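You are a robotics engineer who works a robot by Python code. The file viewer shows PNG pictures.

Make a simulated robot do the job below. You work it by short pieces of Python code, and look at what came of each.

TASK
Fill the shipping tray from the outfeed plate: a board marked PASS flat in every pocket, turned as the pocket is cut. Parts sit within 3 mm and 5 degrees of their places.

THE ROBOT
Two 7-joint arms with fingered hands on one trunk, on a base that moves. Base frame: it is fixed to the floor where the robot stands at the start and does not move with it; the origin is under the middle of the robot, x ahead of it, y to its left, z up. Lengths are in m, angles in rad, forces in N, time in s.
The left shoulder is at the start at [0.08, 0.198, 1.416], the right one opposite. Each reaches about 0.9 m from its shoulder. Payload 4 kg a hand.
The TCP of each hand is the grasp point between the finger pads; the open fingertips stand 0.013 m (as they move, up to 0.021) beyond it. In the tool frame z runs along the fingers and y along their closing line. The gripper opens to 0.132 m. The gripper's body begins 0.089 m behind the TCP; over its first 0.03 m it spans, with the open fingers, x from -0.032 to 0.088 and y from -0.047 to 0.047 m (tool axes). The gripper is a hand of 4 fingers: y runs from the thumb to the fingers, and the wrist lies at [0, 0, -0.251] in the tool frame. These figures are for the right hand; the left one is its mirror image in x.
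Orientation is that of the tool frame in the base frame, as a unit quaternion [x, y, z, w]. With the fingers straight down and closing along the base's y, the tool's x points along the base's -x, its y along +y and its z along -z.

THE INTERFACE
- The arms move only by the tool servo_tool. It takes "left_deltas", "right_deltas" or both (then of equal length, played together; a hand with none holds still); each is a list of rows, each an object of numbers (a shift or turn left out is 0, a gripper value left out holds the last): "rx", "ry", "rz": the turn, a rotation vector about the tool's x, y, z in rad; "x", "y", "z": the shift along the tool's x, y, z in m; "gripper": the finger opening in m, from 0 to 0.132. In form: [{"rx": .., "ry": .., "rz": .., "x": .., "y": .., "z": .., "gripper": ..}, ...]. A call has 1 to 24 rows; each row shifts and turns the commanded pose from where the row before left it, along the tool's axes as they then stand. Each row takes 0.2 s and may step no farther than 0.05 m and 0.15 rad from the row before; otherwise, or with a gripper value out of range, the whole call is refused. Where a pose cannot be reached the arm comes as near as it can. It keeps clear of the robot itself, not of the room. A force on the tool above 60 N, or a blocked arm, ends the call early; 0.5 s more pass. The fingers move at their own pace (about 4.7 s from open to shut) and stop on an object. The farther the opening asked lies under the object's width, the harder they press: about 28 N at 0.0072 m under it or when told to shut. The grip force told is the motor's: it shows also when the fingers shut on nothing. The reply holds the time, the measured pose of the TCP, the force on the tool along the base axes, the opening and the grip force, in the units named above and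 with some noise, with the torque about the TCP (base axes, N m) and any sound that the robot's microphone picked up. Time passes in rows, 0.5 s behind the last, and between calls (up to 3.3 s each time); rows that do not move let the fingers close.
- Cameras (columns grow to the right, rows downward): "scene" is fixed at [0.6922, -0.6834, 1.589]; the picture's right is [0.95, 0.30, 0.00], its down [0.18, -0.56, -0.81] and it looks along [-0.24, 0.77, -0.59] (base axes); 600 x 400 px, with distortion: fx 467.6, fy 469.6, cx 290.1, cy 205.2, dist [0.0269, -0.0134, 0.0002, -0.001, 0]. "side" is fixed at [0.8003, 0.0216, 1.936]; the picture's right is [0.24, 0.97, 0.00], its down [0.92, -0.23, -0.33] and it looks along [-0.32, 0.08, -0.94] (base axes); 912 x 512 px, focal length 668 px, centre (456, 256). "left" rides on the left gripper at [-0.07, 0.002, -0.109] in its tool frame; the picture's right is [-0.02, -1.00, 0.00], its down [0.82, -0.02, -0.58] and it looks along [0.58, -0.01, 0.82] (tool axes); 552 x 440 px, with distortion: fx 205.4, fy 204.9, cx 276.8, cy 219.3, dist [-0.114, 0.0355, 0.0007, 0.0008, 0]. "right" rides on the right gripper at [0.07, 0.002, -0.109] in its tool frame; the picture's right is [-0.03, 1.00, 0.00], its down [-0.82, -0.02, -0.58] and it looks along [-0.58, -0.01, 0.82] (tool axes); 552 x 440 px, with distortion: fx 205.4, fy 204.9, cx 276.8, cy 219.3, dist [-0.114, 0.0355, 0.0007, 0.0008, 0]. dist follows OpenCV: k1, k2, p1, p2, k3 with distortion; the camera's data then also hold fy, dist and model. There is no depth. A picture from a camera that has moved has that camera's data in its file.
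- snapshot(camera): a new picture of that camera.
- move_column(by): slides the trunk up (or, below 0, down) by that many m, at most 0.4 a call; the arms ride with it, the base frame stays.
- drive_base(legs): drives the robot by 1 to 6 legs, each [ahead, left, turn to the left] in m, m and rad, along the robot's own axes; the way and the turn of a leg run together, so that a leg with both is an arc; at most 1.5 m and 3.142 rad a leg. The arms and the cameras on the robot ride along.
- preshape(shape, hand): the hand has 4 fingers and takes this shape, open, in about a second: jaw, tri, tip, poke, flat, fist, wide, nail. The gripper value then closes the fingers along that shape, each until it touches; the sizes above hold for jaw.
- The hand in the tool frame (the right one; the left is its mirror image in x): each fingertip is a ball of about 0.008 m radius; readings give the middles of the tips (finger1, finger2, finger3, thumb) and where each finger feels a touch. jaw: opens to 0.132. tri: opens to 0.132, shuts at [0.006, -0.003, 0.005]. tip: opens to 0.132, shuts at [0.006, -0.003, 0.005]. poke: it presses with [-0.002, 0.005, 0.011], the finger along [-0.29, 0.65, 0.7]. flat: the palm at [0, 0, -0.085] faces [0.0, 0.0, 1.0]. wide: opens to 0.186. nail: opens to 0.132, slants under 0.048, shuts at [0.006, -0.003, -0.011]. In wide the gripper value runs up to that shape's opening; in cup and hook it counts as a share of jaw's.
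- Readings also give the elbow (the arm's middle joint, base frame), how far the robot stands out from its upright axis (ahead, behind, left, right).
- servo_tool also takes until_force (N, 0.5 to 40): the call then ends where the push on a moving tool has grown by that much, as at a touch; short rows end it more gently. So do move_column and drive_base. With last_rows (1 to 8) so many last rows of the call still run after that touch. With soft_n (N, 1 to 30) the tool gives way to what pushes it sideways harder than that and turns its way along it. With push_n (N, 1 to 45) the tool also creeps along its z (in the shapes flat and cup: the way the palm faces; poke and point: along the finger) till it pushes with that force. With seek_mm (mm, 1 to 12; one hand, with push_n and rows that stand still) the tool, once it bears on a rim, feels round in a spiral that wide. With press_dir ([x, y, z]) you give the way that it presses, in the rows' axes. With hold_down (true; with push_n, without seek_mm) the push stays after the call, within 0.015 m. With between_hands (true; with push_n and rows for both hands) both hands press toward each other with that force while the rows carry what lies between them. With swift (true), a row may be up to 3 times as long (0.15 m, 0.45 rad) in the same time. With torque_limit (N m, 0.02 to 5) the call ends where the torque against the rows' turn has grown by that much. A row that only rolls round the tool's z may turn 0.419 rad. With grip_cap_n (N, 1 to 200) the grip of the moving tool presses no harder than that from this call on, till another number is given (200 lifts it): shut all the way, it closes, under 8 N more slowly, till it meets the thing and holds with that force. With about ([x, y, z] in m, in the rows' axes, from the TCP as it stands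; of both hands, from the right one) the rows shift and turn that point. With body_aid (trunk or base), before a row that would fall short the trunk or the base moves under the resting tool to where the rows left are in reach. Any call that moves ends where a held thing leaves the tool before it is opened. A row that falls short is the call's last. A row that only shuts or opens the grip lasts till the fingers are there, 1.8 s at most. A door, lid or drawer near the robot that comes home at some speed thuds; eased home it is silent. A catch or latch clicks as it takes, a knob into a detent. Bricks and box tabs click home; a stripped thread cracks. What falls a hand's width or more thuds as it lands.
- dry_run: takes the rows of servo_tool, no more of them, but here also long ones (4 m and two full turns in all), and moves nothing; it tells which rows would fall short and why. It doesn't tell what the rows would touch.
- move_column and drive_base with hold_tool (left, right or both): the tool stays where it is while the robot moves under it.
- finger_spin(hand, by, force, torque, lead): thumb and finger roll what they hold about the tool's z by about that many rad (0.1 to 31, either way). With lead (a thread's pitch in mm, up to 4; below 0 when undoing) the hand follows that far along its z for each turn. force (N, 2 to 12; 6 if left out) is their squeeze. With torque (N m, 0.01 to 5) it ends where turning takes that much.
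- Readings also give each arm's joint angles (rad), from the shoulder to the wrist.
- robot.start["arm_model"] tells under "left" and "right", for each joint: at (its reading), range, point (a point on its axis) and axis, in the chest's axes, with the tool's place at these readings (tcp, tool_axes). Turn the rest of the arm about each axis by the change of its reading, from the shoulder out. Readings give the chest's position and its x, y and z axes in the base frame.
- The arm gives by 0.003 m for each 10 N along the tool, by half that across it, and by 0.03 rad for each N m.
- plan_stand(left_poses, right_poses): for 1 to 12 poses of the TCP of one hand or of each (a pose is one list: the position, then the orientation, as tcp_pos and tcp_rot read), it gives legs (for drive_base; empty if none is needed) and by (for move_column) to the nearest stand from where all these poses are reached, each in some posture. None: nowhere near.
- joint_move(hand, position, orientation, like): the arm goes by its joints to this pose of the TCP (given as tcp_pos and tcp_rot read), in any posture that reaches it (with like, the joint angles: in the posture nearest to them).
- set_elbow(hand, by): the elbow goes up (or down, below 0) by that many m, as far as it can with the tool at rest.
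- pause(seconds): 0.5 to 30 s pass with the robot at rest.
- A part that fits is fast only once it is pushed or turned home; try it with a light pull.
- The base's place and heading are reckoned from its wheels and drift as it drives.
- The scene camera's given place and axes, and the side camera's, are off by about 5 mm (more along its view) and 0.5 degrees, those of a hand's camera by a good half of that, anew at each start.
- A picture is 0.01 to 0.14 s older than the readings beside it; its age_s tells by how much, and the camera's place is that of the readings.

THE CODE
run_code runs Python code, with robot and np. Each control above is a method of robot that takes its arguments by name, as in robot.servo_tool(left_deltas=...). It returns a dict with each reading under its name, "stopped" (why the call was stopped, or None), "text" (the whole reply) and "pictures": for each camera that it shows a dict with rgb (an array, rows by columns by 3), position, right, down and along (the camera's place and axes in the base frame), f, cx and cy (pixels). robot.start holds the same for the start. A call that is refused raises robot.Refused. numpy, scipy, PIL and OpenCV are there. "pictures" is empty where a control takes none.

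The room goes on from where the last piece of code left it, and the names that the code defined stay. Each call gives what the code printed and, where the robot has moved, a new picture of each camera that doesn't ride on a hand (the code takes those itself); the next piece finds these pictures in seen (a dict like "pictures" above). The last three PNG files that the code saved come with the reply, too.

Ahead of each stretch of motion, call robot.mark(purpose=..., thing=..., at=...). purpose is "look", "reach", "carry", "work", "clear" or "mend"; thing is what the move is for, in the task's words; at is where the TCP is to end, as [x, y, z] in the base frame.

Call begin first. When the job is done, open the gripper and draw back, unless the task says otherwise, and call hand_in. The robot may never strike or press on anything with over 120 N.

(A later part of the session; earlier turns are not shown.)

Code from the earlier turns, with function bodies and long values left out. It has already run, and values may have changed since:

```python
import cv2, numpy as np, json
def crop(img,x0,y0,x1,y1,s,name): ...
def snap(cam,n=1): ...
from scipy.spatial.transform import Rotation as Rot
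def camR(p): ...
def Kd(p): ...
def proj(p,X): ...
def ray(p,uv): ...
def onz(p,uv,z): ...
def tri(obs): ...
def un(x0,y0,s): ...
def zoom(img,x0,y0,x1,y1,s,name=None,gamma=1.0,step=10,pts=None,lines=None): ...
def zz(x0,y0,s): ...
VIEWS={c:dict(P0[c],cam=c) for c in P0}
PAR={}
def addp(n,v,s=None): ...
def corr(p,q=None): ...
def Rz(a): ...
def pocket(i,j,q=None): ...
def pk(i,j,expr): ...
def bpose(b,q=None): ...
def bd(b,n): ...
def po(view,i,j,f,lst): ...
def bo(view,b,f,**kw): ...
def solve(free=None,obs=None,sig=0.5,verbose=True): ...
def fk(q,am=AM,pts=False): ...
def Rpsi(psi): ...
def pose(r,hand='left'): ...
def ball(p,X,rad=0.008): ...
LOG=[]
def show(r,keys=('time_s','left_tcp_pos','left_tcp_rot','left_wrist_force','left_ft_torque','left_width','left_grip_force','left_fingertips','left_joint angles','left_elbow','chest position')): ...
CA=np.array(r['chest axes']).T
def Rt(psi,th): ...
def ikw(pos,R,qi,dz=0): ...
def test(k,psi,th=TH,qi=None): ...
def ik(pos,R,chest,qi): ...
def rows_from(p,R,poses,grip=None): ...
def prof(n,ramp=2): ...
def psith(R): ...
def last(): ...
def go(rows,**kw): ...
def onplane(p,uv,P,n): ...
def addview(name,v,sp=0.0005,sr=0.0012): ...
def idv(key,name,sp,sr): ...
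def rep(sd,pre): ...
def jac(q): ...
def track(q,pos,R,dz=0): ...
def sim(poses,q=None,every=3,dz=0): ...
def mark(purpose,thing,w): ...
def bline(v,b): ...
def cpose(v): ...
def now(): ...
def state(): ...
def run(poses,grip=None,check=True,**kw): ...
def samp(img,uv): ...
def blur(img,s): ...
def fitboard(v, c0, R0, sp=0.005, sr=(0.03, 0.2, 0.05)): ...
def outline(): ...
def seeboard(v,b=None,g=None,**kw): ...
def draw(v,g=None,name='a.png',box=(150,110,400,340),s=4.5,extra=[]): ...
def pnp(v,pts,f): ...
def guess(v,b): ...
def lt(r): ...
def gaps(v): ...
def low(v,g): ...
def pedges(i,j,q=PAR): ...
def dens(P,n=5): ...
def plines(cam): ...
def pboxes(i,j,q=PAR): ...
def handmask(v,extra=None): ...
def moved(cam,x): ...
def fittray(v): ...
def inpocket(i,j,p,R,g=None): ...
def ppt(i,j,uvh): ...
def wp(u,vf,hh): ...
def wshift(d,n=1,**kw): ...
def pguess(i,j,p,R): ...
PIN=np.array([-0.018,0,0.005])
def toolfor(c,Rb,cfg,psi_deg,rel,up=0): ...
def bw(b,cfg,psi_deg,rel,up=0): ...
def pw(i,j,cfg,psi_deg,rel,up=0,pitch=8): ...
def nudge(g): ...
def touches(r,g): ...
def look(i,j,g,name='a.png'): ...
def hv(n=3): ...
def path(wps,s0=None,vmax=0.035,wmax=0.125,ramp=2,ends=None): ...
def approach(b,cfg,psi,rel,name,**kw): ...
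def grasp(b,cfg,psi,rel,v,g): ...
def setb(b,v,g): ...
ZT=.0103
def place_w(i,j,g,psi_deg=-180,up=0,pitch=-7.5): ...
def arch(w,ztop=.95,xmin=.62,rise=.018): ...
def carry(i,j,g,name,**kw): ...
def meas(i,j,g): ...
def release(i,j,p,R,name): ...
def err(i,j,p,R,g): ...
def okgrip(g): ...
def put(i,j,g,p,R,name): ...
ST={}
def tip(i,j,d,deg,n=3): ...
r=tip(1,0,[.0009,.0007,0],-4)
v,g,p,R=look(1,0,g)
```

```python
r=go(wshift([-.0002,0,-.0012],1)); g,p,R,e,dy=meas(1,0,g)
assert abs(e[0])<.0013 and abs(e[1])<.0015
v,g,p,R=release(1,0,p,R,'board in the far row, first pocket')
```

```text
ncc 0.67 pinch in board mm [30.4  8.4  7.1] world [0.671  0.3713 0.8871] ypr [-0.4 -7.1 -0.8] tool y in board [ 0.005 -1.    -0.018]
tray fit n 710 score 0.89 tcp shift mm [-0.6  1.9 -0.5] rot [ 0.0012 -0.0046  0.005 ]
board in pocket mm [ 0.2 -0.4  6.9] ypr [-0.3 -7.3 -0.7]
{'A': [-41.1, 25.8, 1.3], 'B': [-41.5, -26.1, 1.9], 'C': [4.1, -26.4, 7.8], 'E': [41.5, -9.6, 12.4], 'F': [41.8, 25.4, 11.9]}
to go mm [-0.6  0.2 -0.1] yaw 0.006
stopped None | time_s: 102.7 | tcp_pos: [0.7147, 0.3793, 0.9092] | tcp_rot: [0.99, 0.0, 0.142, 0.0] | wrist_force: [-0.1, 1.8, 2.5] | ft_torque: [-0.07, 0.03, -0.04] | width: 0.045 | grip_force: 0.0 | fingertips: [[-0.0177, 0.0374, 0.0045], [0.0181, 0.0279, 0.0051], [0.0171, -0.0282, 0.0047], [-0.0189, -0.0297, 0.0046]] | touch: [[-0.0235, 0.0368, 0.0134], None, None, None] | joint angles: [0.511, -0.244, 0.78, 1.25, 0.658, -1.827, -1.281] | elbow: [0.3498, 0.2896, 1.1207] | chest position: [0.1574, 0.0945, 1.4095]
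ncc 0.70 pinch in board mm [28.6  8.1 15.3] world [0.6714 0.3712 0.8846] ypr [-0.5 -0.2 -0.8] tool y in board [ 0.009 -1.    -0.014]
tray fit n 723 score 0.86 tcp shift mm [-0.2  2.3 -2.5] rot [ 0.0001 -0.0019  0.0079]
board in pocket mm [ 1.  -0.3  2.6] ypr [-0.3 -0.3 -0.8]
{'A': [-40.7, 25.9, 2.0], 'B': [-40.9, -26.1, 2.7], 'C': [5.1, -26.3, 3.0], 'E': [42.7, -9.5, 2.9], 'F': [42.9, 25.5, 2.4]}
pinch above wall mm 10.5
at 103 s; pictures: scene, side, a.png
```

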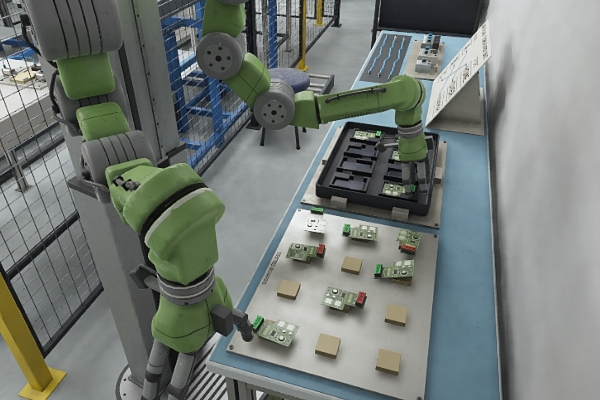

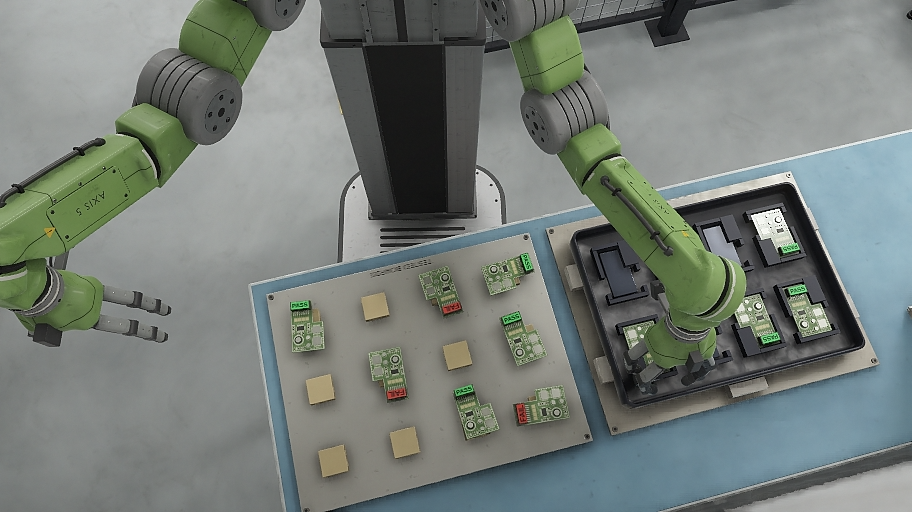

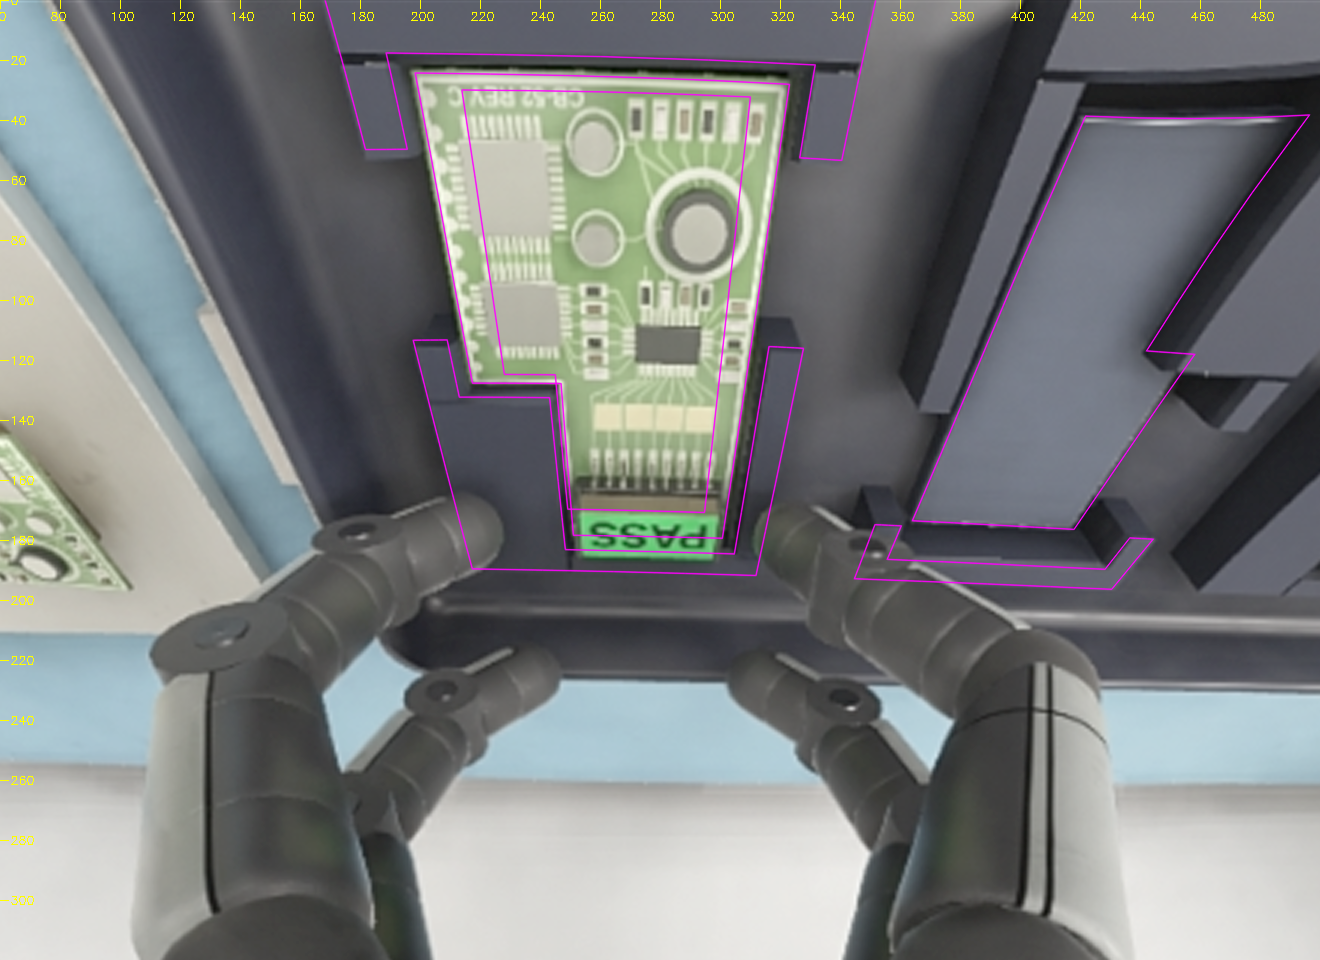

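```python
CH=np.array(last()['chest position'])
SEQ=[('b00','C',-368,-10,(0,1),-180),('b03','C',-87,-12,(0,2),0),('b22','C',2,-18,(1,1),0),('b13','C',5,0,(0,0),0)]
q=np.array(last()['left_joint angles']); s,_=state()
for b,cfg,p1,rel,(i,j),p2 in SEQ:
    print(b,i,j)
    for w in [bw(b,cfg,p1,rel,.045),bw(b,cfg,p1,rel),pw(i,j,cfg,p2,rel,.04),pw(i,j,cfg,p2,rel)]:
        q=sim(path([w],s),q,0); s=w
w=bw('b03','C',-87,-12,.03); Rk=Rt(w[3],w[4]); sim([(w[:3]-Rk@PIN,Rk)],np.array([-.1,-.45,.4,2.05,1.2,-2.7,1.5]))
```

```text
b00 0 1
27 [-0.88  0.17  0.61  1.01  1.07 -2.41 -2.78] err 0.000 back 0.095 w 0.530 elbz 1.151
2 [-0.88  0.22  0.46  1.    0.94 -2.23 -2.92] err 0.000 back 0.101 w 0.551 elbz 1.139
27 [ 0.94 -0.54  0.88  1.55  0.89 -2.04 -1.56] err 0.000 back 0.027 w 0.380 elbz 1.120
2 [ 0.94 -0.5   0.78  1.52  0.81 -1.89 -1.66] err 0.000 back 0.030 w 0.405 elbz 1.111
b03 0 2
14 [-0.15 -1.07  1.25  1.54  0.62 -2.27  1.2 ] err 0.000 back -0.069 w 0.321 elbz 1.170
2 [-0.15 -0.98  1.12  1.49  0.53 -2.12  1.13] err 0.000 back -0.061 w 0.355 elbz 1.155
13 [ 0.97 -0.34  1.3   0.72  0.73 -2.5   1.75] err 0.000 back 0.045 w 0.469 elbz 1.185
2 [ 0.97 -0.29  1.15  0.75  0.64 -2.37  1.67] err 0.000 back 0.050 w 0.489 elbz 1.167
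b22 1 1
15 [-0.28 -0.33  1.28  0.7   0.62 -1.97  2.76] err 0.000 back 0.025 w 0.475 elbz 1.183
2 [-0.28 -0.28  1.15  0.68  0.55 -1.83  2.69] err 0.000 back 0.033 w 0.499 elbz 1.168
12 [ 0.61  0.13  1.09  0.31  0.85 -2.56  2.19] err 0.000 back 0.096 w 0.550 elbz 1.220
2 [ 0.61  0.18  0.9   0.39  0.76 -2.43  2.1 ] err 0.000 back 0.102 w 0.568 elbz 1.199
b13 0 0
9 [-0.11 -0.93  1.5   1.11  0.7  -2.06  2.69] err 0.000 back -0.057 w 0.371 elbz 1.187
2 [-0.11 -0.85  1.37  1.06  0.62 -1.93  2.62] err 0.000 back -0.048 w 0.400 elbz 1.171
7 [ 0.58 -1.06  1.5   1.25  0.79 -2.29  2.04] err 0.000 back -0.045 w 0.344 elbz 1.191
2 [ 0.58 -0.98  1.37  1.22  0.71 -2.17  1.96] err 0.000 back -0.039 w 0.370 elbz 1.174
0 [-0.15 -0.49  0.31  2.12  0.95 -2.71  1.5 ] err 0.000 back -0.001 w 0.332 elbz 1.090
at 103 s; pictures: none, as the robot has not moved
```

```python
def arch(w,ztop=.95,xmin=.62,rise=.018):
    s0,_=state(); D=np.linalg.norm(w[:2]-s0[:2]); k=min(.2,.04/D)
    a=s0+(w-s0)*k; b=s0+(w-s0)*(1-k); m=(s0+w)/2; a[2]=ztop-.015; b[2]=ztop-.008; m[2]=ztop
    dx=max(0,xmin-m[0]); m[0]+=dx; a[0]+=dx*k*3; b[0]+=dx*k*3
    W=([s0+[0,0,rise,0,0]] if rise else [])+[a,m,b,w+[0,0,.010,0,0],w]
    for vm in (.040,.043,.046,.048):
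        ps=path(W,vmax=vm,wmax=.14,ends=[.15,.4,.7])
        if len(ps)<=24: return ps
    return path(W,vmax=.04,wmax=.145,ends=[.15,.4,.7])
v,g=approach('b00','C',-368,-8,'board marked PASS (near row, first)',xmin=.62)
```

```text
27
26 [-0.89  0.2   0.49  1.07  0.97 -2.31 -2.85] err 0.000 back 0.098 w 0.536 elbz 1.138
miss mm [-0.5 -1.5 -3.1] rot [-0.001 -0.002  0.003]
stopped None | time_s: 109.1 | tcp_pos: [0.4499, -0.1502, 0.9059] | tcp_rot: [0.063, 0.996, 0.004, -0.07] | wrist_force: [0.2, 0.6, -0.2] | ft_torque: [0.02, -0.02, 0.01] | width: 0.0432 | grip_force: 0.1 | fingertips: [[-0.018, 0.0289, 0.0052], [0.0181, 0.0293, 0.0054], [0.0185, -0.0286, 0.0049], [-0.0187, -0.0291, 0.0059]] | joint angles: [-0.897, 0.15, 0.576, 0.998, 0.93, -2.253, -2.889] | elbow: [0.3481, 0.1237, 1.1428] | chest position: [0.1583, 0.0928, 1.4126]
ncc 0.77 pinch in board mm [30.6  7.5 25.7] world [ 0.4982 -0.1492  0.8724] ypr [173.   -0.4  -0.6] tool y in board [-0.001 -1.    -0.012]
at 109 s; pictures: scene, side, a.png
```

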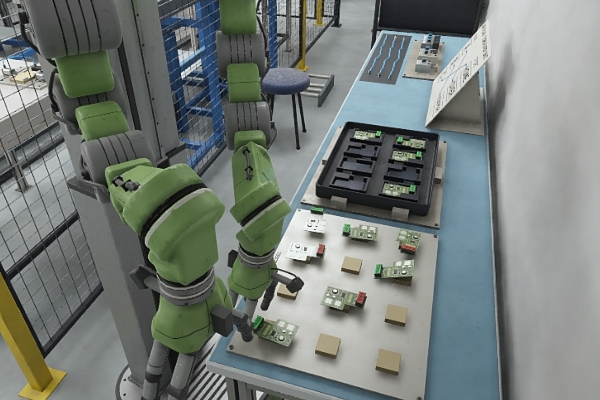

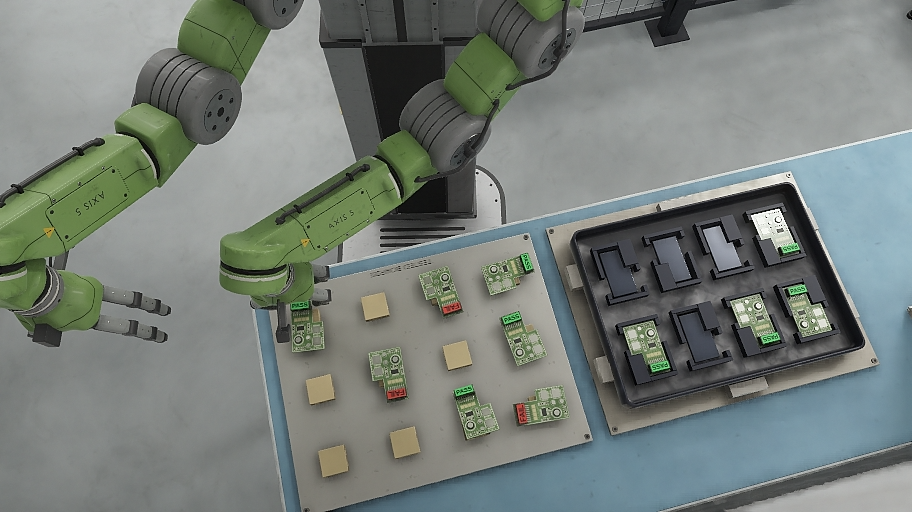

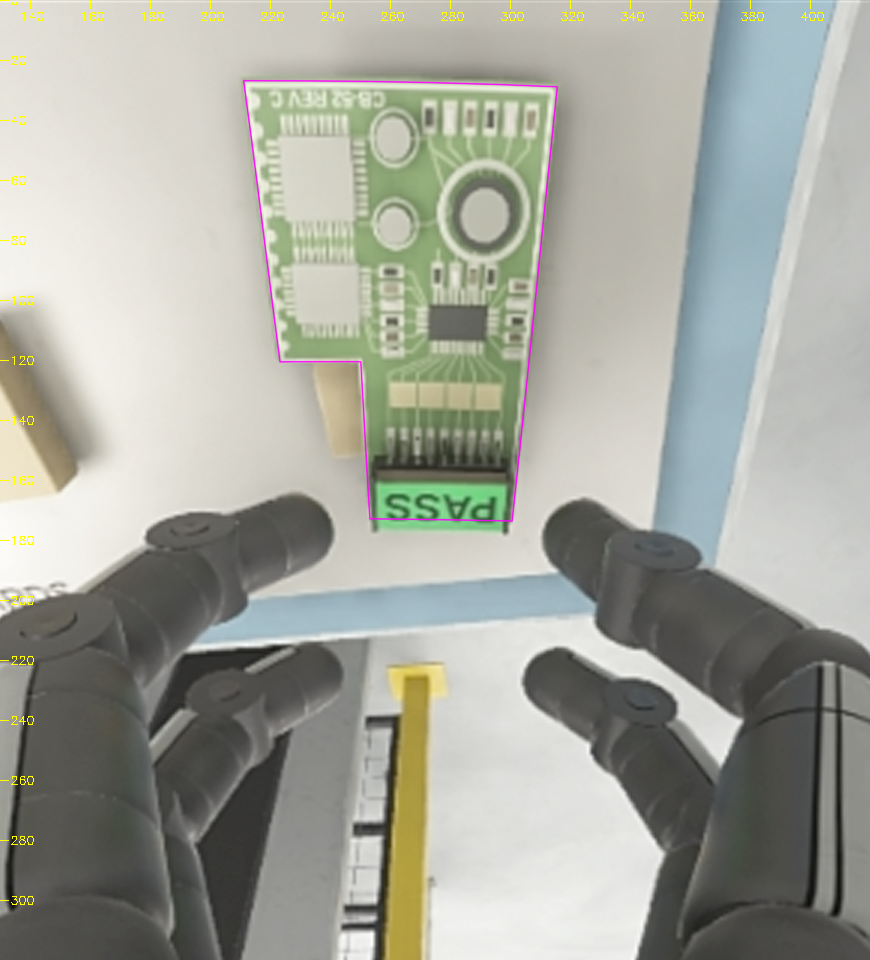

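```python
def minback(poses):
    q=np.array(last()['left_joint angles']); m=1
    for p_,R_ in poses:
        q,e,P=track(q,p_,R_); m=min(m,P[2,0],P[3,0])
    return m
def carry(i,j,g,name,psi=-180,**kw):
    mark('carry',name,place_w(i,j,g,psi))
    r=run(path([state()[0]+[0,0,.024,0,0]],vmax=.012)); v=hv(1); g1=seeboard(v,g=g); ST['g']=g1
    assert r['left_grip_force']>14 and np.linalg.norm(g1[0]-g[0])<.002
    ps=arch(place_w(i,j,g1,psi,up=.016),rise=0,**kw); print(len(ps),minback(ps)); sim(ps,every=0); assert minback(ps)>-.005
    r=run(ps); assert not r['stopped']
    return look(i,j,g1)
g=grasp('b00','C',-368,-8,v,g); okgrip(g)
v,g,p,R=carry(0,1,g,'board marked PASS to the near row, second pocket',xmin=.67)
```

```text
miss mm [ 1.1 -0.6  0.2] rot [ 0.    -0.001 -0.002]
stopped None | time_s: 110.4 | tcp_pos: [0.4499, -0.1515, 0.8876] | tcp_rot: [0.063, 0.996, 0.005, -0.069] | wrist_force: [0.7, 0.2, -0.2] | ft_torque: [0.02, -0.02, -0.02] | width: 0.0432 | grip_force: 0.1 | fingertips: [[-0.018, 0.0289, 0.0052], [0.0181, 0.0293, 0.0054], [0.0185, -0.0286, 0.0049], [-0.0187, -0.0291, 0.0059]] | joint angles: [-0.901, 0.173, 0.518, 0.984, 0.88, -2.176, -2.939] | elbow: [0.3464, 0.1229, 1.1413] | chest position: [0.1582, 0.0923, 1.4126]
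ncc 0.76 pinch in board mm [31.2  9.1  6.9] world [ 0.4996 -0.149   0.8743] ypr [172.8   0.   -0.5] tool y in board [ 0.    -1.    -0.009]
stopped None | time_s: 113.5 | tcp_pos: [0.4486, -0.1496, 0.889] | tcp_rot: [0.063, 0.996, 0.004, -0.069] | wrist_force: [0.4, -0.2, 0.5] | ft_torque: [0.01, 0.03, -0.02] | width: 0.0163 | grip_force: 17.6 | fingertips: [[-0.0178, 0.0212, 0.0053], [0.0181, 0.0066, 0.0039], [0.0177, -0.0041, 0.0043], [-0.0191, -0.0199, 0.0052]] | touch: [[-0.0186, 0.0155, 0.0058], None, None, [-0.0187, -0.0151, 0.005]] | joint angles: [-0.897, 0.161, 0.529, 0.993, 0.887, -2.185, -2.936] | elbow: [0.346, 0.1244, 1.1422] | chest position: [0.157, 0.0924, 1.4125]
ncc 0.71 pinch in board mm [31.1  8.8  7.8] world [ 0.4997 -0.1475  0.8727] ypr [172.5  -1.   -0.5] tool y in board [ 0.007 -1.    -0.012]
  touch in board [30.7 -6.7  6.7] from ball centre [-0.8  5.7 -0.5]
  touch in board [30.3 23.9  7.9] from ball centre [ 0.4 -4.8  0.2]
miss mm [-0.6 -0.1  1.7] rot [0.004 0.003 0.001]
stopped None | time_s: 114.7 | tcp_pos: [0.4504, -0.1497, 0.914] | tcp_rot: [0.062, 0.996, 0.007, -0.07] | wrist_force: [0.1, 0.4, 0.0] | ft_torque: [-0.03, 0.03, 0.0] | width: 0.0163 | grip_force: 18.1 | fingertips: [[-0.0178, 0.0212, 0.0053], [0.0181, 0.0066, 0.0039], [0.0177, -0.0041, 0.0043], [-0.0191, -0.0199, 0.0052]] | touch: [[-0.0186, 0.0158, 0.0046], None, None, [-0.0188, -0.0158, 0.0047]] | joint angles: [-0.897, 0.141, 0.604, 0.993, 0.953, -2.292, -2.861] | elbow: [0.352, 0.1233, 1.1455] | chest position: [0.157, 0.0923, 1.4125]
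ncc 0.70 pinch in board mm [31.2  8.8  7.6] world [ 0.499  -0.1475  0.8978] ypr [172.7  -2.5  -0.6] tool y in board [ 0.005 -1.    -0.008]
27 0.005201836524076894
26 [ 0.9  -0.55  0.98  1.38  0.81 -2.01 -1.55] err 0.000 back 0.023 w 0.402 elbz 1.129
miss mm [ 3.3  0.3 -0.9] rot [ 0.005 -0.004 -0.   ]
stopped None | time_s: 122.0 | tcp_pos: [0.5846, 0.4728, 0.923] | tcp_rot: [0.993, 0.003, 0.117, -0.002] | wrist_force: [0.3, 0.5, -0.8] | ft_torque: [0.01, -0.02, -0.02] | width: 0.0163 | grip_force: 17.9 | fingertips: [[-0.0178, 0.0212, 0.0053], [0.0181, 0.0066, 0.0039], [0.0179, -0.0032, 0.0038], [-0.0191, -0.0199, 0.0052]] | touch: [[-0.0185, 0.0161, 0.0054], None, None, [-0.0187, -0.0146, 0.005]] | joint angles: [0.904, -0.545, 0.962, 1.395, 0.801, -1.991, -1.571] | elbow: [0.287, 0.2796, 1.131] | chest position: [0.1582, 0.0937, 1.4131]
ncc 0.69 pinch in board mm [31.2  8.8  7.7] world [0.5392 0.4635 0.9017] ypr [-0.1 -8.3 -1. ] tool y in board [ 0.01  -1.    -0.024]
tray fit n 1681 score 0.88 tcp shift mm [-0.5  1.9 -0.4] rot [-0.0009 -0.0029 -0.0007]
board in pocket mm [ 2.7  0.4 21.7] ypr [-0.4 -8.5 -1.1]
{'A': [-38.4, 26.7, 15.1], 'B': [-38.9, -25.2, 16.1], 'C': [6.6, -25.6, 22.8], 'E': [43.9, -8.9, 28.0], 'F': [44.3, 26.1, 27.4]}
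pinch above wall mm 26.4
at 122 s; pictures: scene, side, a.png
```

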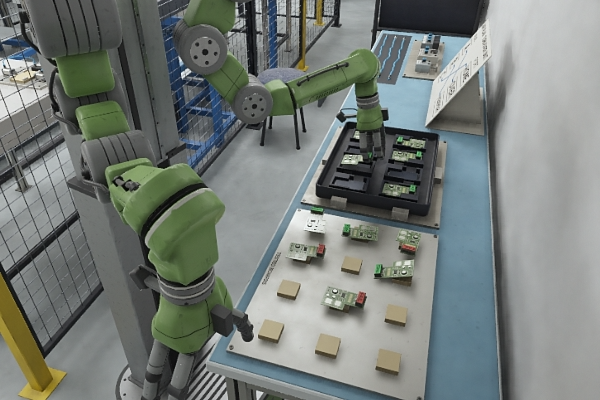

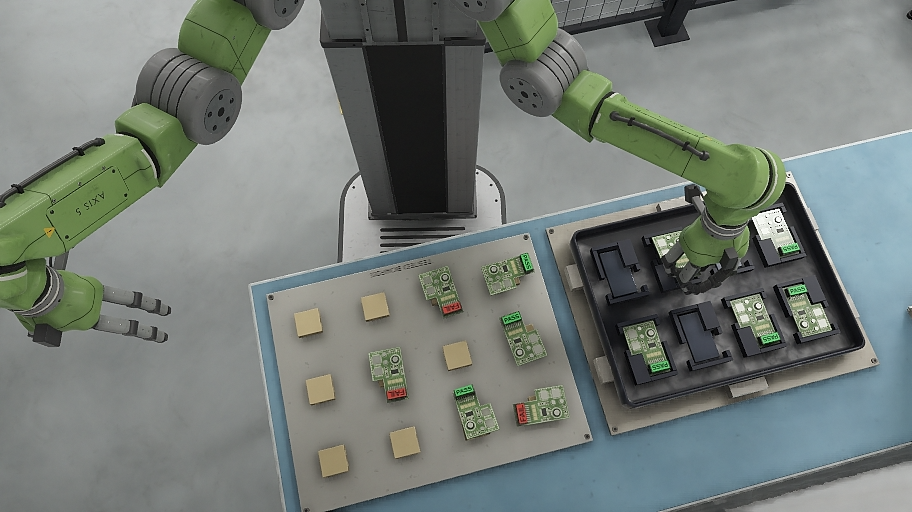

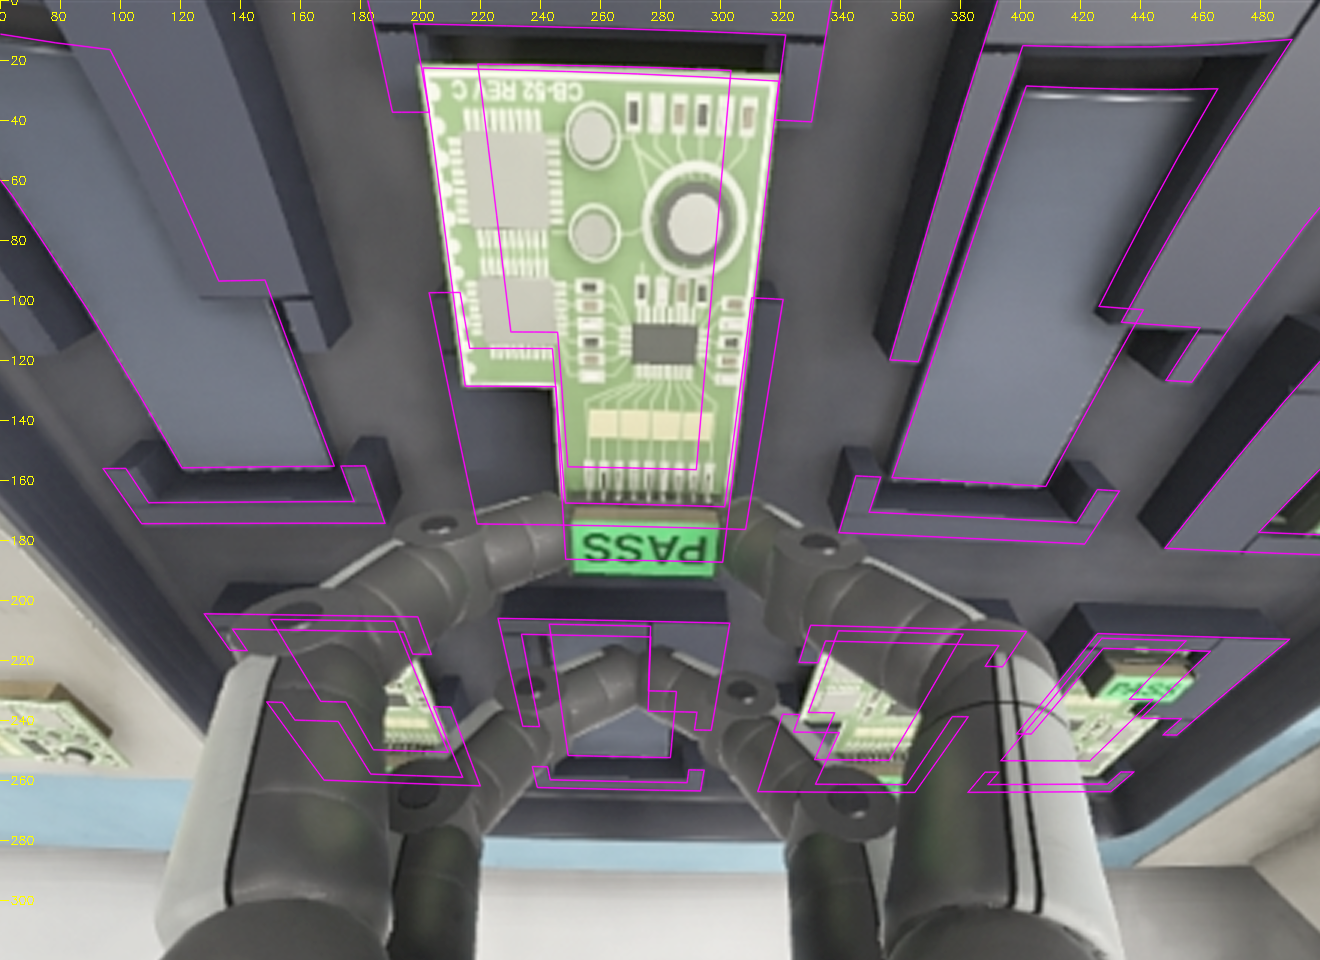

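```python
def err(i,j,p,R,g):
    c,a=pocket(i,j); e=c+Rz(a)@[.0001,-.0002,0]-(p+R@g[0]); e[2]=PAR['zw']+ZT-(p+R@PIN)[2]
    return e,-Rot.from_matrix(Rz(a).T@R@g[1]).as_euler('ZYX')[0]
def put(i,j,g,p,R,name):
    e,dy=err(i,j,p,R,g)
    for k in range(3):
        hA=(p+R@(g[0]+g[1]@[-.0418,0,0]))[2]-PAR['zp']-.0016
        rows=wshift([e[0]*.7,e[1]*.7,min(-.0005,.0122-hA)],2)
        if abs(dy)>.008:
            w=R.T@[0,0,dy/2]; rows=[dict(x,rx=float(w[0]),ry=float(w[1]),rz=float(w[2])) for x in rows]
        r=go(rows,about=[float(x) for x in g[0]]); g,p,R,e,dy=meas(i,j,g); ST.update(g=g,p=p,R=R)
        if np.hypot(e[0],e[1])<.0014: break
    assert np.hypot(e[0],e[1])<.0014 and abs(dy)<.015
    r=go(wshift([e[0]*.4,e[1]*.4,-.0015],1)+wshift([0,0,e[2]+.0015],3),until_force=3.5); show(r)
    g,p,R,e,dy=meas(i,j,g); ST.update(g=g,p=p,R=R)
    hA=(p+R@(g[0]+g[1]@[-.0418,0,0]))[2]-PAR['zp']-.0016; eu=(Rz(pocket(i,j)[1]).T@e)[0]
    assert -.0009<eu<.0016 and abs(e[1])<.0015 and hA<.0045 and e[2]>-.0025,(e,hA)
    return release(i,j,p,R,name)
v,g,p,R=put(0,1,g,p,R,'board in the near row, second pocket')
```

```text
ncc 0.69 pinch in board mm [31.2  8.8  7.7] world [0.5365 0.4642 0.899 ] ypr [-0.3 -8.2 -1. ] tool y in board [ 0.011 -1.    -0.026]
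tray fit n 1603 score 0.88 tcp shift mm [ 0.3  1.  -0.7] rot [-0.0012 -0.0033  0.0023]
board in pocket mm [ 0.8  0.  18.7] ypr [-0.4 -8.4 -1.1]
{'A': [-40.3, 26.3, 12.1], 'B': [-40.7, -25.7, 13.1], 'C': [4.8, -26.0, 19.8], 'E': [42.1, -9.3, 25.0], 'F': [42.4, 25.7, 24.3]}
to go mm [ -0.7  -0.2 -13. ] yaw 0.007
stopped None | time_s: 123.9 | tcp_pos: [0.5801, 0.4721, 0.9071] | tcp_rot: [0.993, 0.003, 0.117, -0.002] | wrist_force: [2.1, 0.6, -0.4] | ft_torque: [0.03, -0.02, 0.02] | width: 0.0163 | grip_force: 17.7 | fingertips: [[-0.0178, 0.0212, 0.0053], [0.0181, 0.0066, 0.0039], [0.0179, -0.0032, 0.0038], [-0.0191, -0.0199, 0.0052]] | touch: [[-0.0175, 0.0161, 0.0051], None, None, [-0.0185, -0.0155, 0.005]] | joint angles: [0.911, -0.538, 0.922, 1.389, 0.773, -1.936, -1.611] | elbow: [0.2844, 0.2755, 1.1261] | chest position: [0.1584, 0.0938, 1.4131]
ncc 0.69 pinch in board mm [31.   8.9  7.6] world [0.5354 0.4632 0.8869] ypr [ 0.  -7.2 -0.2] tool y in board [ 0.005 -1.    -0.007]
tray fit n 1489 score 0.85 tcp shift mm [ 0.2  2.2 -0.9] rot [ 0.0005 -0.0005  0.0024]
board in pocket mm [-0.4  0.3  6.5] ypr [-0.1 -7.2 -0.2]
{'A': [-41.9, 26.3, 1.2], 'B': [-42.0, -25.6, 1.4], 'C': [3.7, -25.7, 7.1], 'E': [41.0, -8.8, 11.8], 'F': [41.1, 26.2, 11.7]}
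to go mm [ 0.5 -0.5 -0.2] yaw 0.002
stopped None | time_s: 125.4 | tcp_pos: [0.5796, 0.472, 0.9071] | tcp_rot: [0.993, 0.003, 0.116, -0.002] | wrist_force: [-0.2, 0.4, 1.7] | ft_torque: [-0.05, 0.0, -0.03] | width: 0.0448 | grip_force: 0.1 | fingertips: [[-0.0187, 0.0392, 0.0057], [0.0174, 0.027, 0.0046], [0.018, -0.0281, 0.0055], [-0.0182, -0.0284, 0.0056]] | touch: [[-0.0227, 0.0388, 0.0144], None, None, None] | joint angles: [0.909, -0.538, 0.923, 1.389, 0.773, -1.937, -1.611] | elbow: [0.2844, 0.2755, 1.1261] | chest position: [0.158, 0.0939, 1.4131]
ncc 0.70 pinch in board mm [29.   8.  15.5] world [0.536  0.4638 0.8826] ypr [-0.1 -0.6 -0.5] tool y in board [ 0.007 -1.    -0.011]
tray fit n 1727 score 0.82 tcp shift mm [ 0.1  2.2 -0.9] rot [ 0.0012 -0.0009  0.0024]
board in pocket mm [0.1 0.9 2.1] ypr [-0.2 -0.7 -0.4]
{'A': [-41.6, 27.1, 1.4], 'B': [-41.8, -24.9, 1.8], 'C': [4.2, -25.0, 2.4], 'E': [41.9, -8.2, 2.7], 'F': [42.0, 26.8, 2.4]}
pinch above wall mm 10.5
at 125 s; pictures: scene, side, a.png
```

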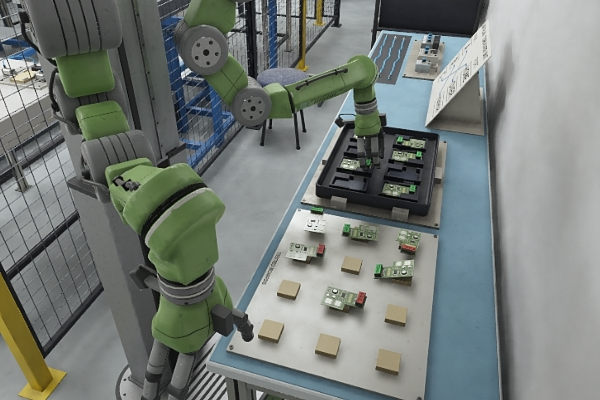

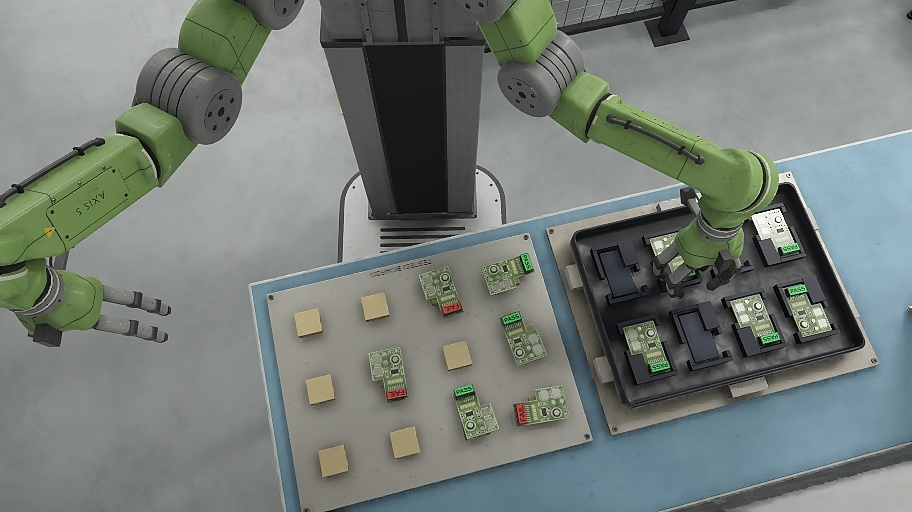

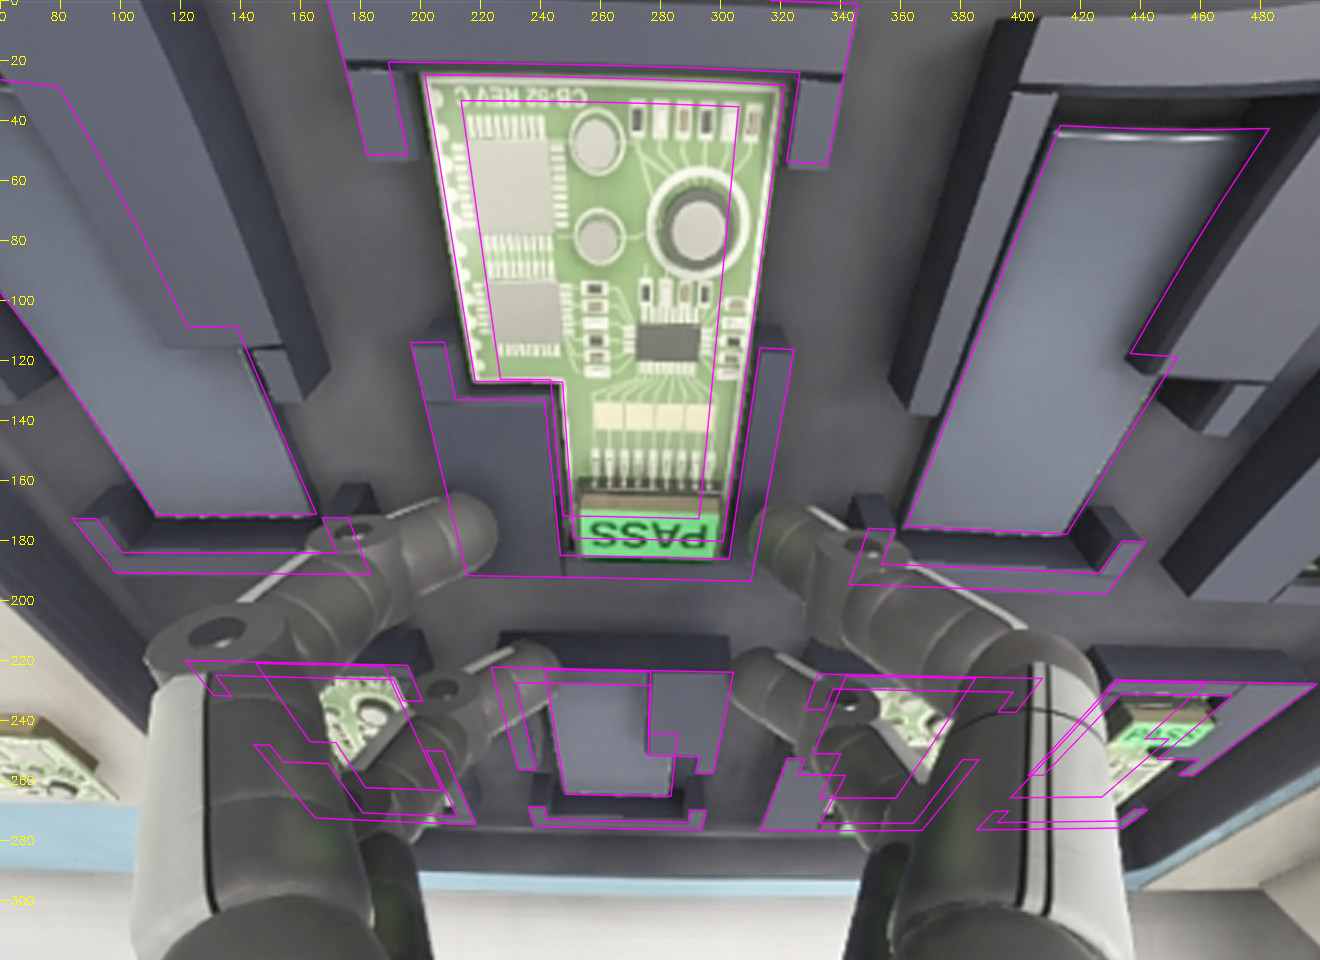

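```python
CH=np.array(last()['chest position'])-0.10*CA[:,0]*[1,1,0]
SEQ=[('b03','C',-87,-10,(0,2),0),('b13','C',5,-4,(1,1),0),('b22','C',2,-18,(0,0),0)]
q=np.array(last()['left_joint angles']); s,_=state(); s[:3]+=-0.10*CA[:,0]*[1,1,0]
for b,cfg,p1,rel,(i,j),p2 in SEQ:
    print(b,i,j)
    for w in [bw(b,cfg,p1,rel,.055),bw(b,cfg,p1,rel),pw(i,j,cfg,p2,rel,.04),pw(i,j,cfg,p2,rel)]:
        q=sim(path([w],s),q,0); s=w
```

```text
b03 0 2
14 [-0.07 -0.76  1.39  1.1   0.64 -2.25  1.13] err 0.000 back -0.038 w 0.390 elbz 1.177
3 [-0.08 -0.67  1.23  1.07  0.53 -2.07  1.04] err 0.000 back -0.027 w 0.423 elbz 1.158
13 [ 0.8  -0.05  1.22  0.42  0.7  -2.36  1.84] err 0.000 back 0.071 w 0.519 elbz 1.213
2 [ 0.81 -0.01  1.08  0.45  0.62 -2.23  1.77] err 0.000 back 0.076 w 0.538 elbz 1.196
b13 1 1
12 [-0.07 -0.39  1.48  0.53  0.74 -2.09  2.66] err 0.000 back 0.014 w 0.465 elbz 1.213
3 [-0.07 -0.32  1.31  0.53  0.65 -1.92  2.57] err 0.000 back 0.024 w 0.493 elbz 1.191
9 [ 0.54  0.29  0.96  0.29  0.69 -2.17  2.  ] err 0.000 back 0.119 w 0.569 elbz 1.234
2 [ 0.54  0.34  0.81  0.31  0.62 -2.04  1.94] err 0.000 back 0.125 w 0.586 elbz 1.219
b22 0 0
12 [-0.23  0.19  1.    0.36  0.56 -1.84  2.64] err 0.000 back 0.108 w 0.557 elbz 1.221
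3 [-0.23  0.26  0.82  0.35  0.48 -1.67  2.57] err 0.000 back 0.120 w 0.582 elbz 1.204
11 [ 0.39 -0.26  1.5   0.26  0.94 -2.54  2.41] err 0.000 back 0.037 w 0.492 elbz 1.231
2 [ 0.39 -0.21  1.32  0.33  0.85 -2.43  2.32] err 0.000 back 0.045 w 0.513 elbz 1.207
at 125 s; pictures: none, as the robot has not moved
```

```python
r=run(path([state()[0]+[0,0,.04,0,0]],vmax=.015),.042)
mark('reach','board marked PASS (near row, fourth)',bw('b03','C',-87,-10))
r=robot.drive_base(legs=[[-0.10,0,0]]); r.pop('pictures',None); LOG.append(r); show(r); print(r['robot x, y, heading'])
r=robot.set_elbow(hand='left',by=-0.03); LOG.append(r); show(r)
CH=np.array(r['chest position']); CA=np.array(r['chest axes']).T
v=hv(); p,R,cam2=fittray(v); draw(v,None,box=(0,0,552,340),s=2.4,extra=plines(cam2))
ps=arch(bw('b03','C',-87,-10,.02),xmin=.50,ztop=.945,rise=0); print(minback(ps)); sim(ps)
```

```text
miss mm [ 0.4 -0.3  0.1] rot [-0.004  0.003  0.003]
stopped None | time_s: 126.8 | tcp_pos: [0.5813, 0.4742, 0.9471] | tcp_rot: [0.993, 0.003, 0.114, 0.002] | wrist_force: [-0.4, -0.3, -0.5] | ft_torque: [0.03, -0.02, 0.01] | width: 0.0425 | grip_force: 0.0 | fingertips: [[-0.0179, 0.0287, 0.005], [0.0178, 0.0293, 0.0044], [0.0182, -0.0291, 0.0058], [-0.0182, -0.0284, 0.0056]] | joint angles: [0.913, -0.572, 1.037, 1.403, 0.859, -2.084, -1.517] | elbow: [0.293, 0.2799, 1.1386] | chest position: [0.1582, 0.0939, 1.4131]
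stopped None | time_s: 128.6 | tcp_pos: [0.4784, 0.4967, 0.9489] | tcp_rot: [0.993, 0.005, 0.116, 0.002] | wrist_force: [-0.8, -0.2, -0.4] | ft_torque: [-0.02, -0.05, -0.02] | width: 0.0425 | grip_force: 0.0 | fingertips: [[-0.0179, 0.0287, 0.005], [0.0178, 0.0293, 0.0044], [0.0182, -0.0291, 0.0058], [-0.0182, -0.0284, 0.0056]] | joint angles: [0.913, -0.569, 1.035, 1.401, 0.859, -2.084, -1.517] | elbow: [0.1866, 0.3046, 1.1354] | chest position: [0.0531, 0.117, 1.4127]
[0.0523, 0.1195, -0.218]
stopped None | time_s: 129.6 | tcp_pos: [0.48, 0.496, 0.9464] | tcp_rot: [0.993, 0.005, 0.114, 0.002] | wrist_force: [-0.3, 0.3, -0.1] | ft_torque: [0.02, 0.0, 0.0] | width: 0.0425 | grip_force: 0.0 | fingertips: [[-0.0179, 0.0287, 0.005], [0.0178, 0.0293, 0.0044], [0.0182, -0.0291, 0.0058], [-0.0182, -0.0284, 0.0056]] | joint angles: [0.913, -0.571, 1.035, 1.401, 0.859, -2.084, -1.517] | elbow: [0.1913, 0.3026, 1.1372] | chest position: [0.0583, 0.116, 1.4125]
tray fit n 1572 score 0.83 tcp shift mm [-0.3  2.9 -0.8] rot [-0.0021 -0.0015  0.0009]
-0.03723526762666479
0 [ 0.89 -0.56  1.03  1.39  0.84 -2.07 -1.48] err 0.000 back 0.020 w 0.390 elbz 1.137
3 [ 0.7  -0.63  1.05  1.42  0.7  -1.99 -1.08] err 0.000 back 0.001 w 0.381 elbz 1.139
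6 [ 0.43 -0.7   1.16  1.38  0.59 -2.05 -0.41] err 0.000 back -0.021 w 0.371 elbz 1.150
9 [ 0.19 -0.74  1.27  1.28  0.56 -2.13  0.27] err 0.000 back -0.034 w 0.375 elbz 1.162
12 [-0.02 -0.75  1.36  1.11  0.59 -2.19  0.91] err 0.000 back -0.037 w 0.392 elbz 1.173
15 [-0.08 -0.71  1.31  1.05  0.56 -2.12  1.06] err 0.000 back -0.032 w 0.412 elbz 1.168
at 130 s; pictures: scene, side, a.png
```

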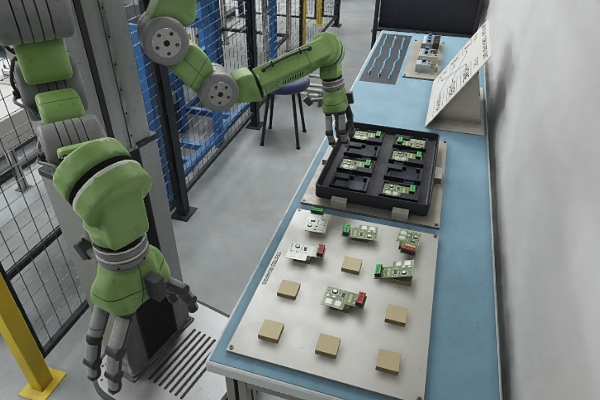

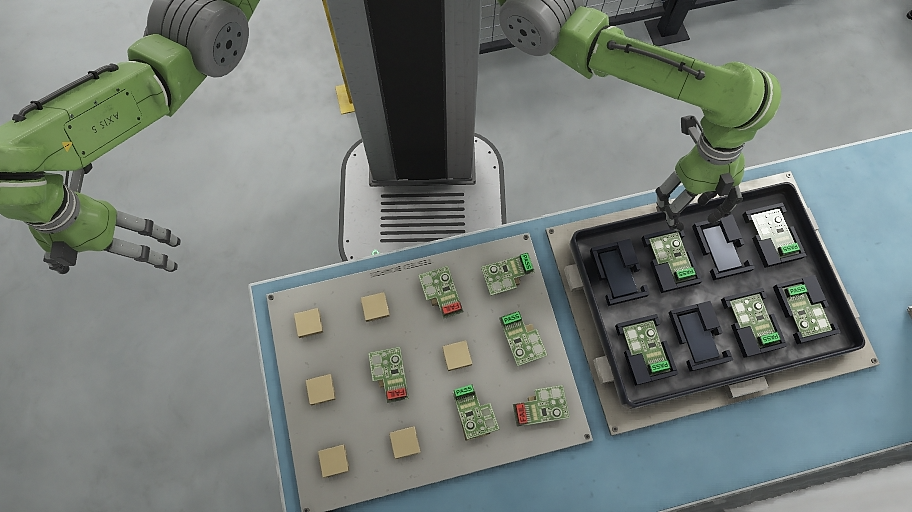

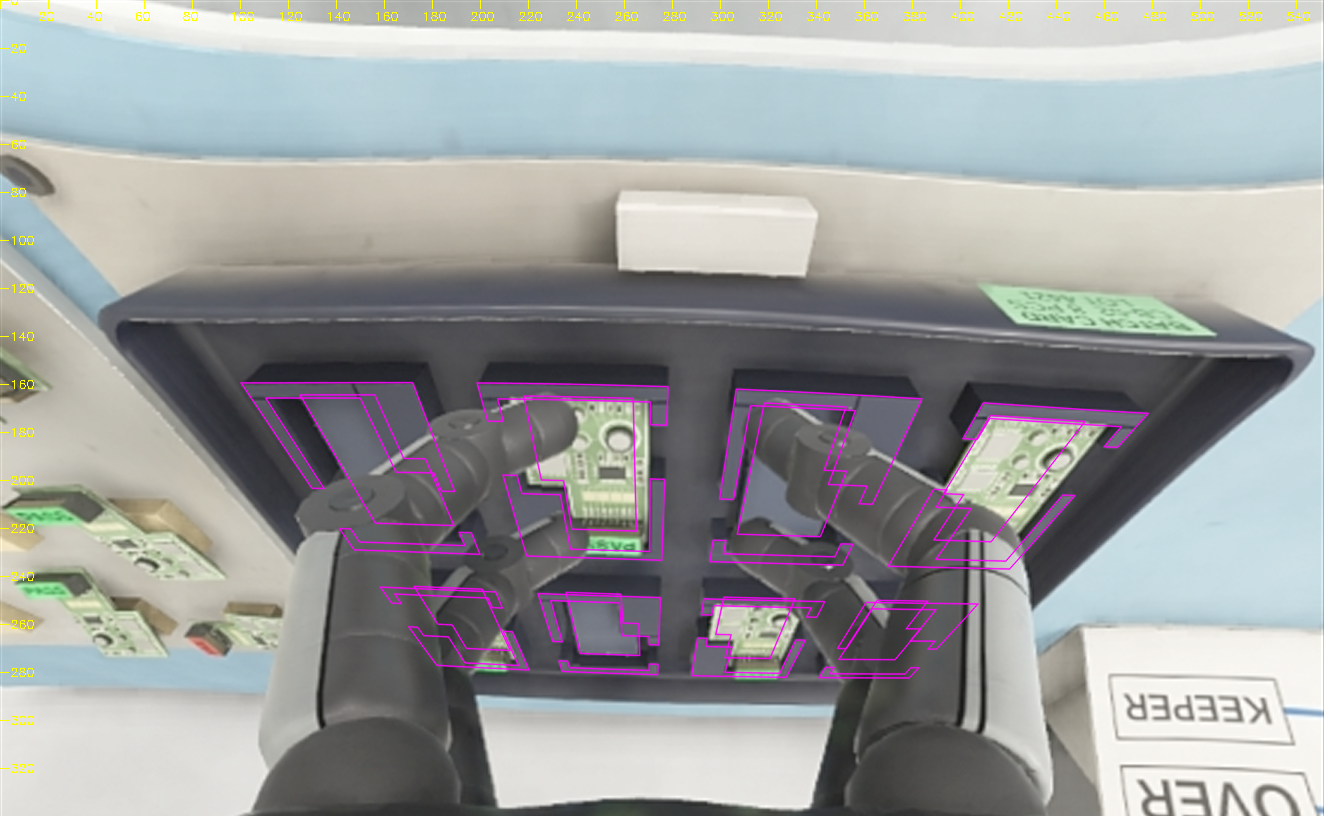

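```python
print(LOG[-1]['text'][-200:])
X=onz(corr(VIEWS['side']),[[370,183],[476,181]],.25); print((X-CH)@CA)
def minback(poses):
    q=np.array(last()['left_joint angles']); m=[]
    for p_,R_ in poses:
        q,e,P=track(q,p_,R_); m.append(min(np.hypot(P[k,0]+.085,max(0,P[k,1]-.135)) for k in (2,3)))
    print(np.round(m,3)); return min(m)-.085
for xm in (.54,.58):
    ps=arch(bw('b03','C',-87,-12,.02),xmin=xm,ztop=.935,rise=0); print(minback(ps)); sim(ps,every=0)
```

```text
, 0.1194, -0.218]
stands out: [0.48, 0.275, 0.529, 0.474]
chest position: [0.0583, 0.116, 1.4125]
chest axes: [[0.9765, -0.2153, -0.002], [0.2153, 0.9765, 0.0], [0.0019, -0.0004, 1.0]]
stops so far: 1
[[-0.0586 -0.1407 -1.1626]
 [-0.0576  0.1536 -1.1626]]
[0.106 0.103 0.099 0.093 0.089 0.087 0.087 0.086 0.085 0.084 0.083 0.085 0.087 0.09  0.092 0.092]
-0.0016380468391997555
15 [-0.1  -0.69  1.29  1.05  0.55 -2.15  1.1 ] err 0.000 back -0.029 w 0.415 elbz 1.166
[0.106 0.104 0.102 0.101 0.103 0.107 0.111 0.112 0.109 0.103 0.097 0.093 0.091 0.09  0.092 0.092]
0.005498567161528259
15 [-0.1  -0.69  1.3   1.05  0.55 -2.15  1.1 ] err 0.000 back -0.029 w 0.415 elbz 1.166
at 130 s; pictures: none, as the robot has not moved
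```

```python
v,g=approach('b03','C',-87,-12,'board marked PASS (near row, fourth)',xmin=.58,ztop=.937,rise=0)
```

```text
16
15 [-0.1  -0.69  1.3   1.04  0.55 -2.15  1.1 ] err 0.000 back -0.029 w 0.415 elbz 1.166
miss mm [-4.   1.7  0.1] rot [-0.001  0.004 -0.002]
stopped None | time_s: 133.4 | tcp_pos: [0.4797, 0.2442, 0.9106] | tcp_rot: [0.684, 0.722, 0.071, -0.076] | wrist_force: [-0.8, 0.0, 0.6] | ft_torque: [-0.05, -0.03, 0.0] | width: 0.0425 | grip_force: 0.0 | fingertips: [[-0.0179, 0.0287, 0.005], [0.0178, 0.0293, 0.0044], [0.0182, -0.0291, 0.0058], [-0.0182, -0.0284, 0.0056]] | joint angles: [-0.101, -0.728, 1.335, 1.038, 0.539, -2.131, 1.086] | elbow: [0.1896, 0.2875, 1.172] | chest position: [0.0586, 0.1158, 1.4136]
ncc 0.85 pinch in board mm [32.6  9.8 28.6] world [0.4916 0.1955 0.8727] ypr [93.1 -0.5 -0.5] tool y in board [-0.002 -1.    -0.013]
at 133 s; pictures: scene, side, a.png
```

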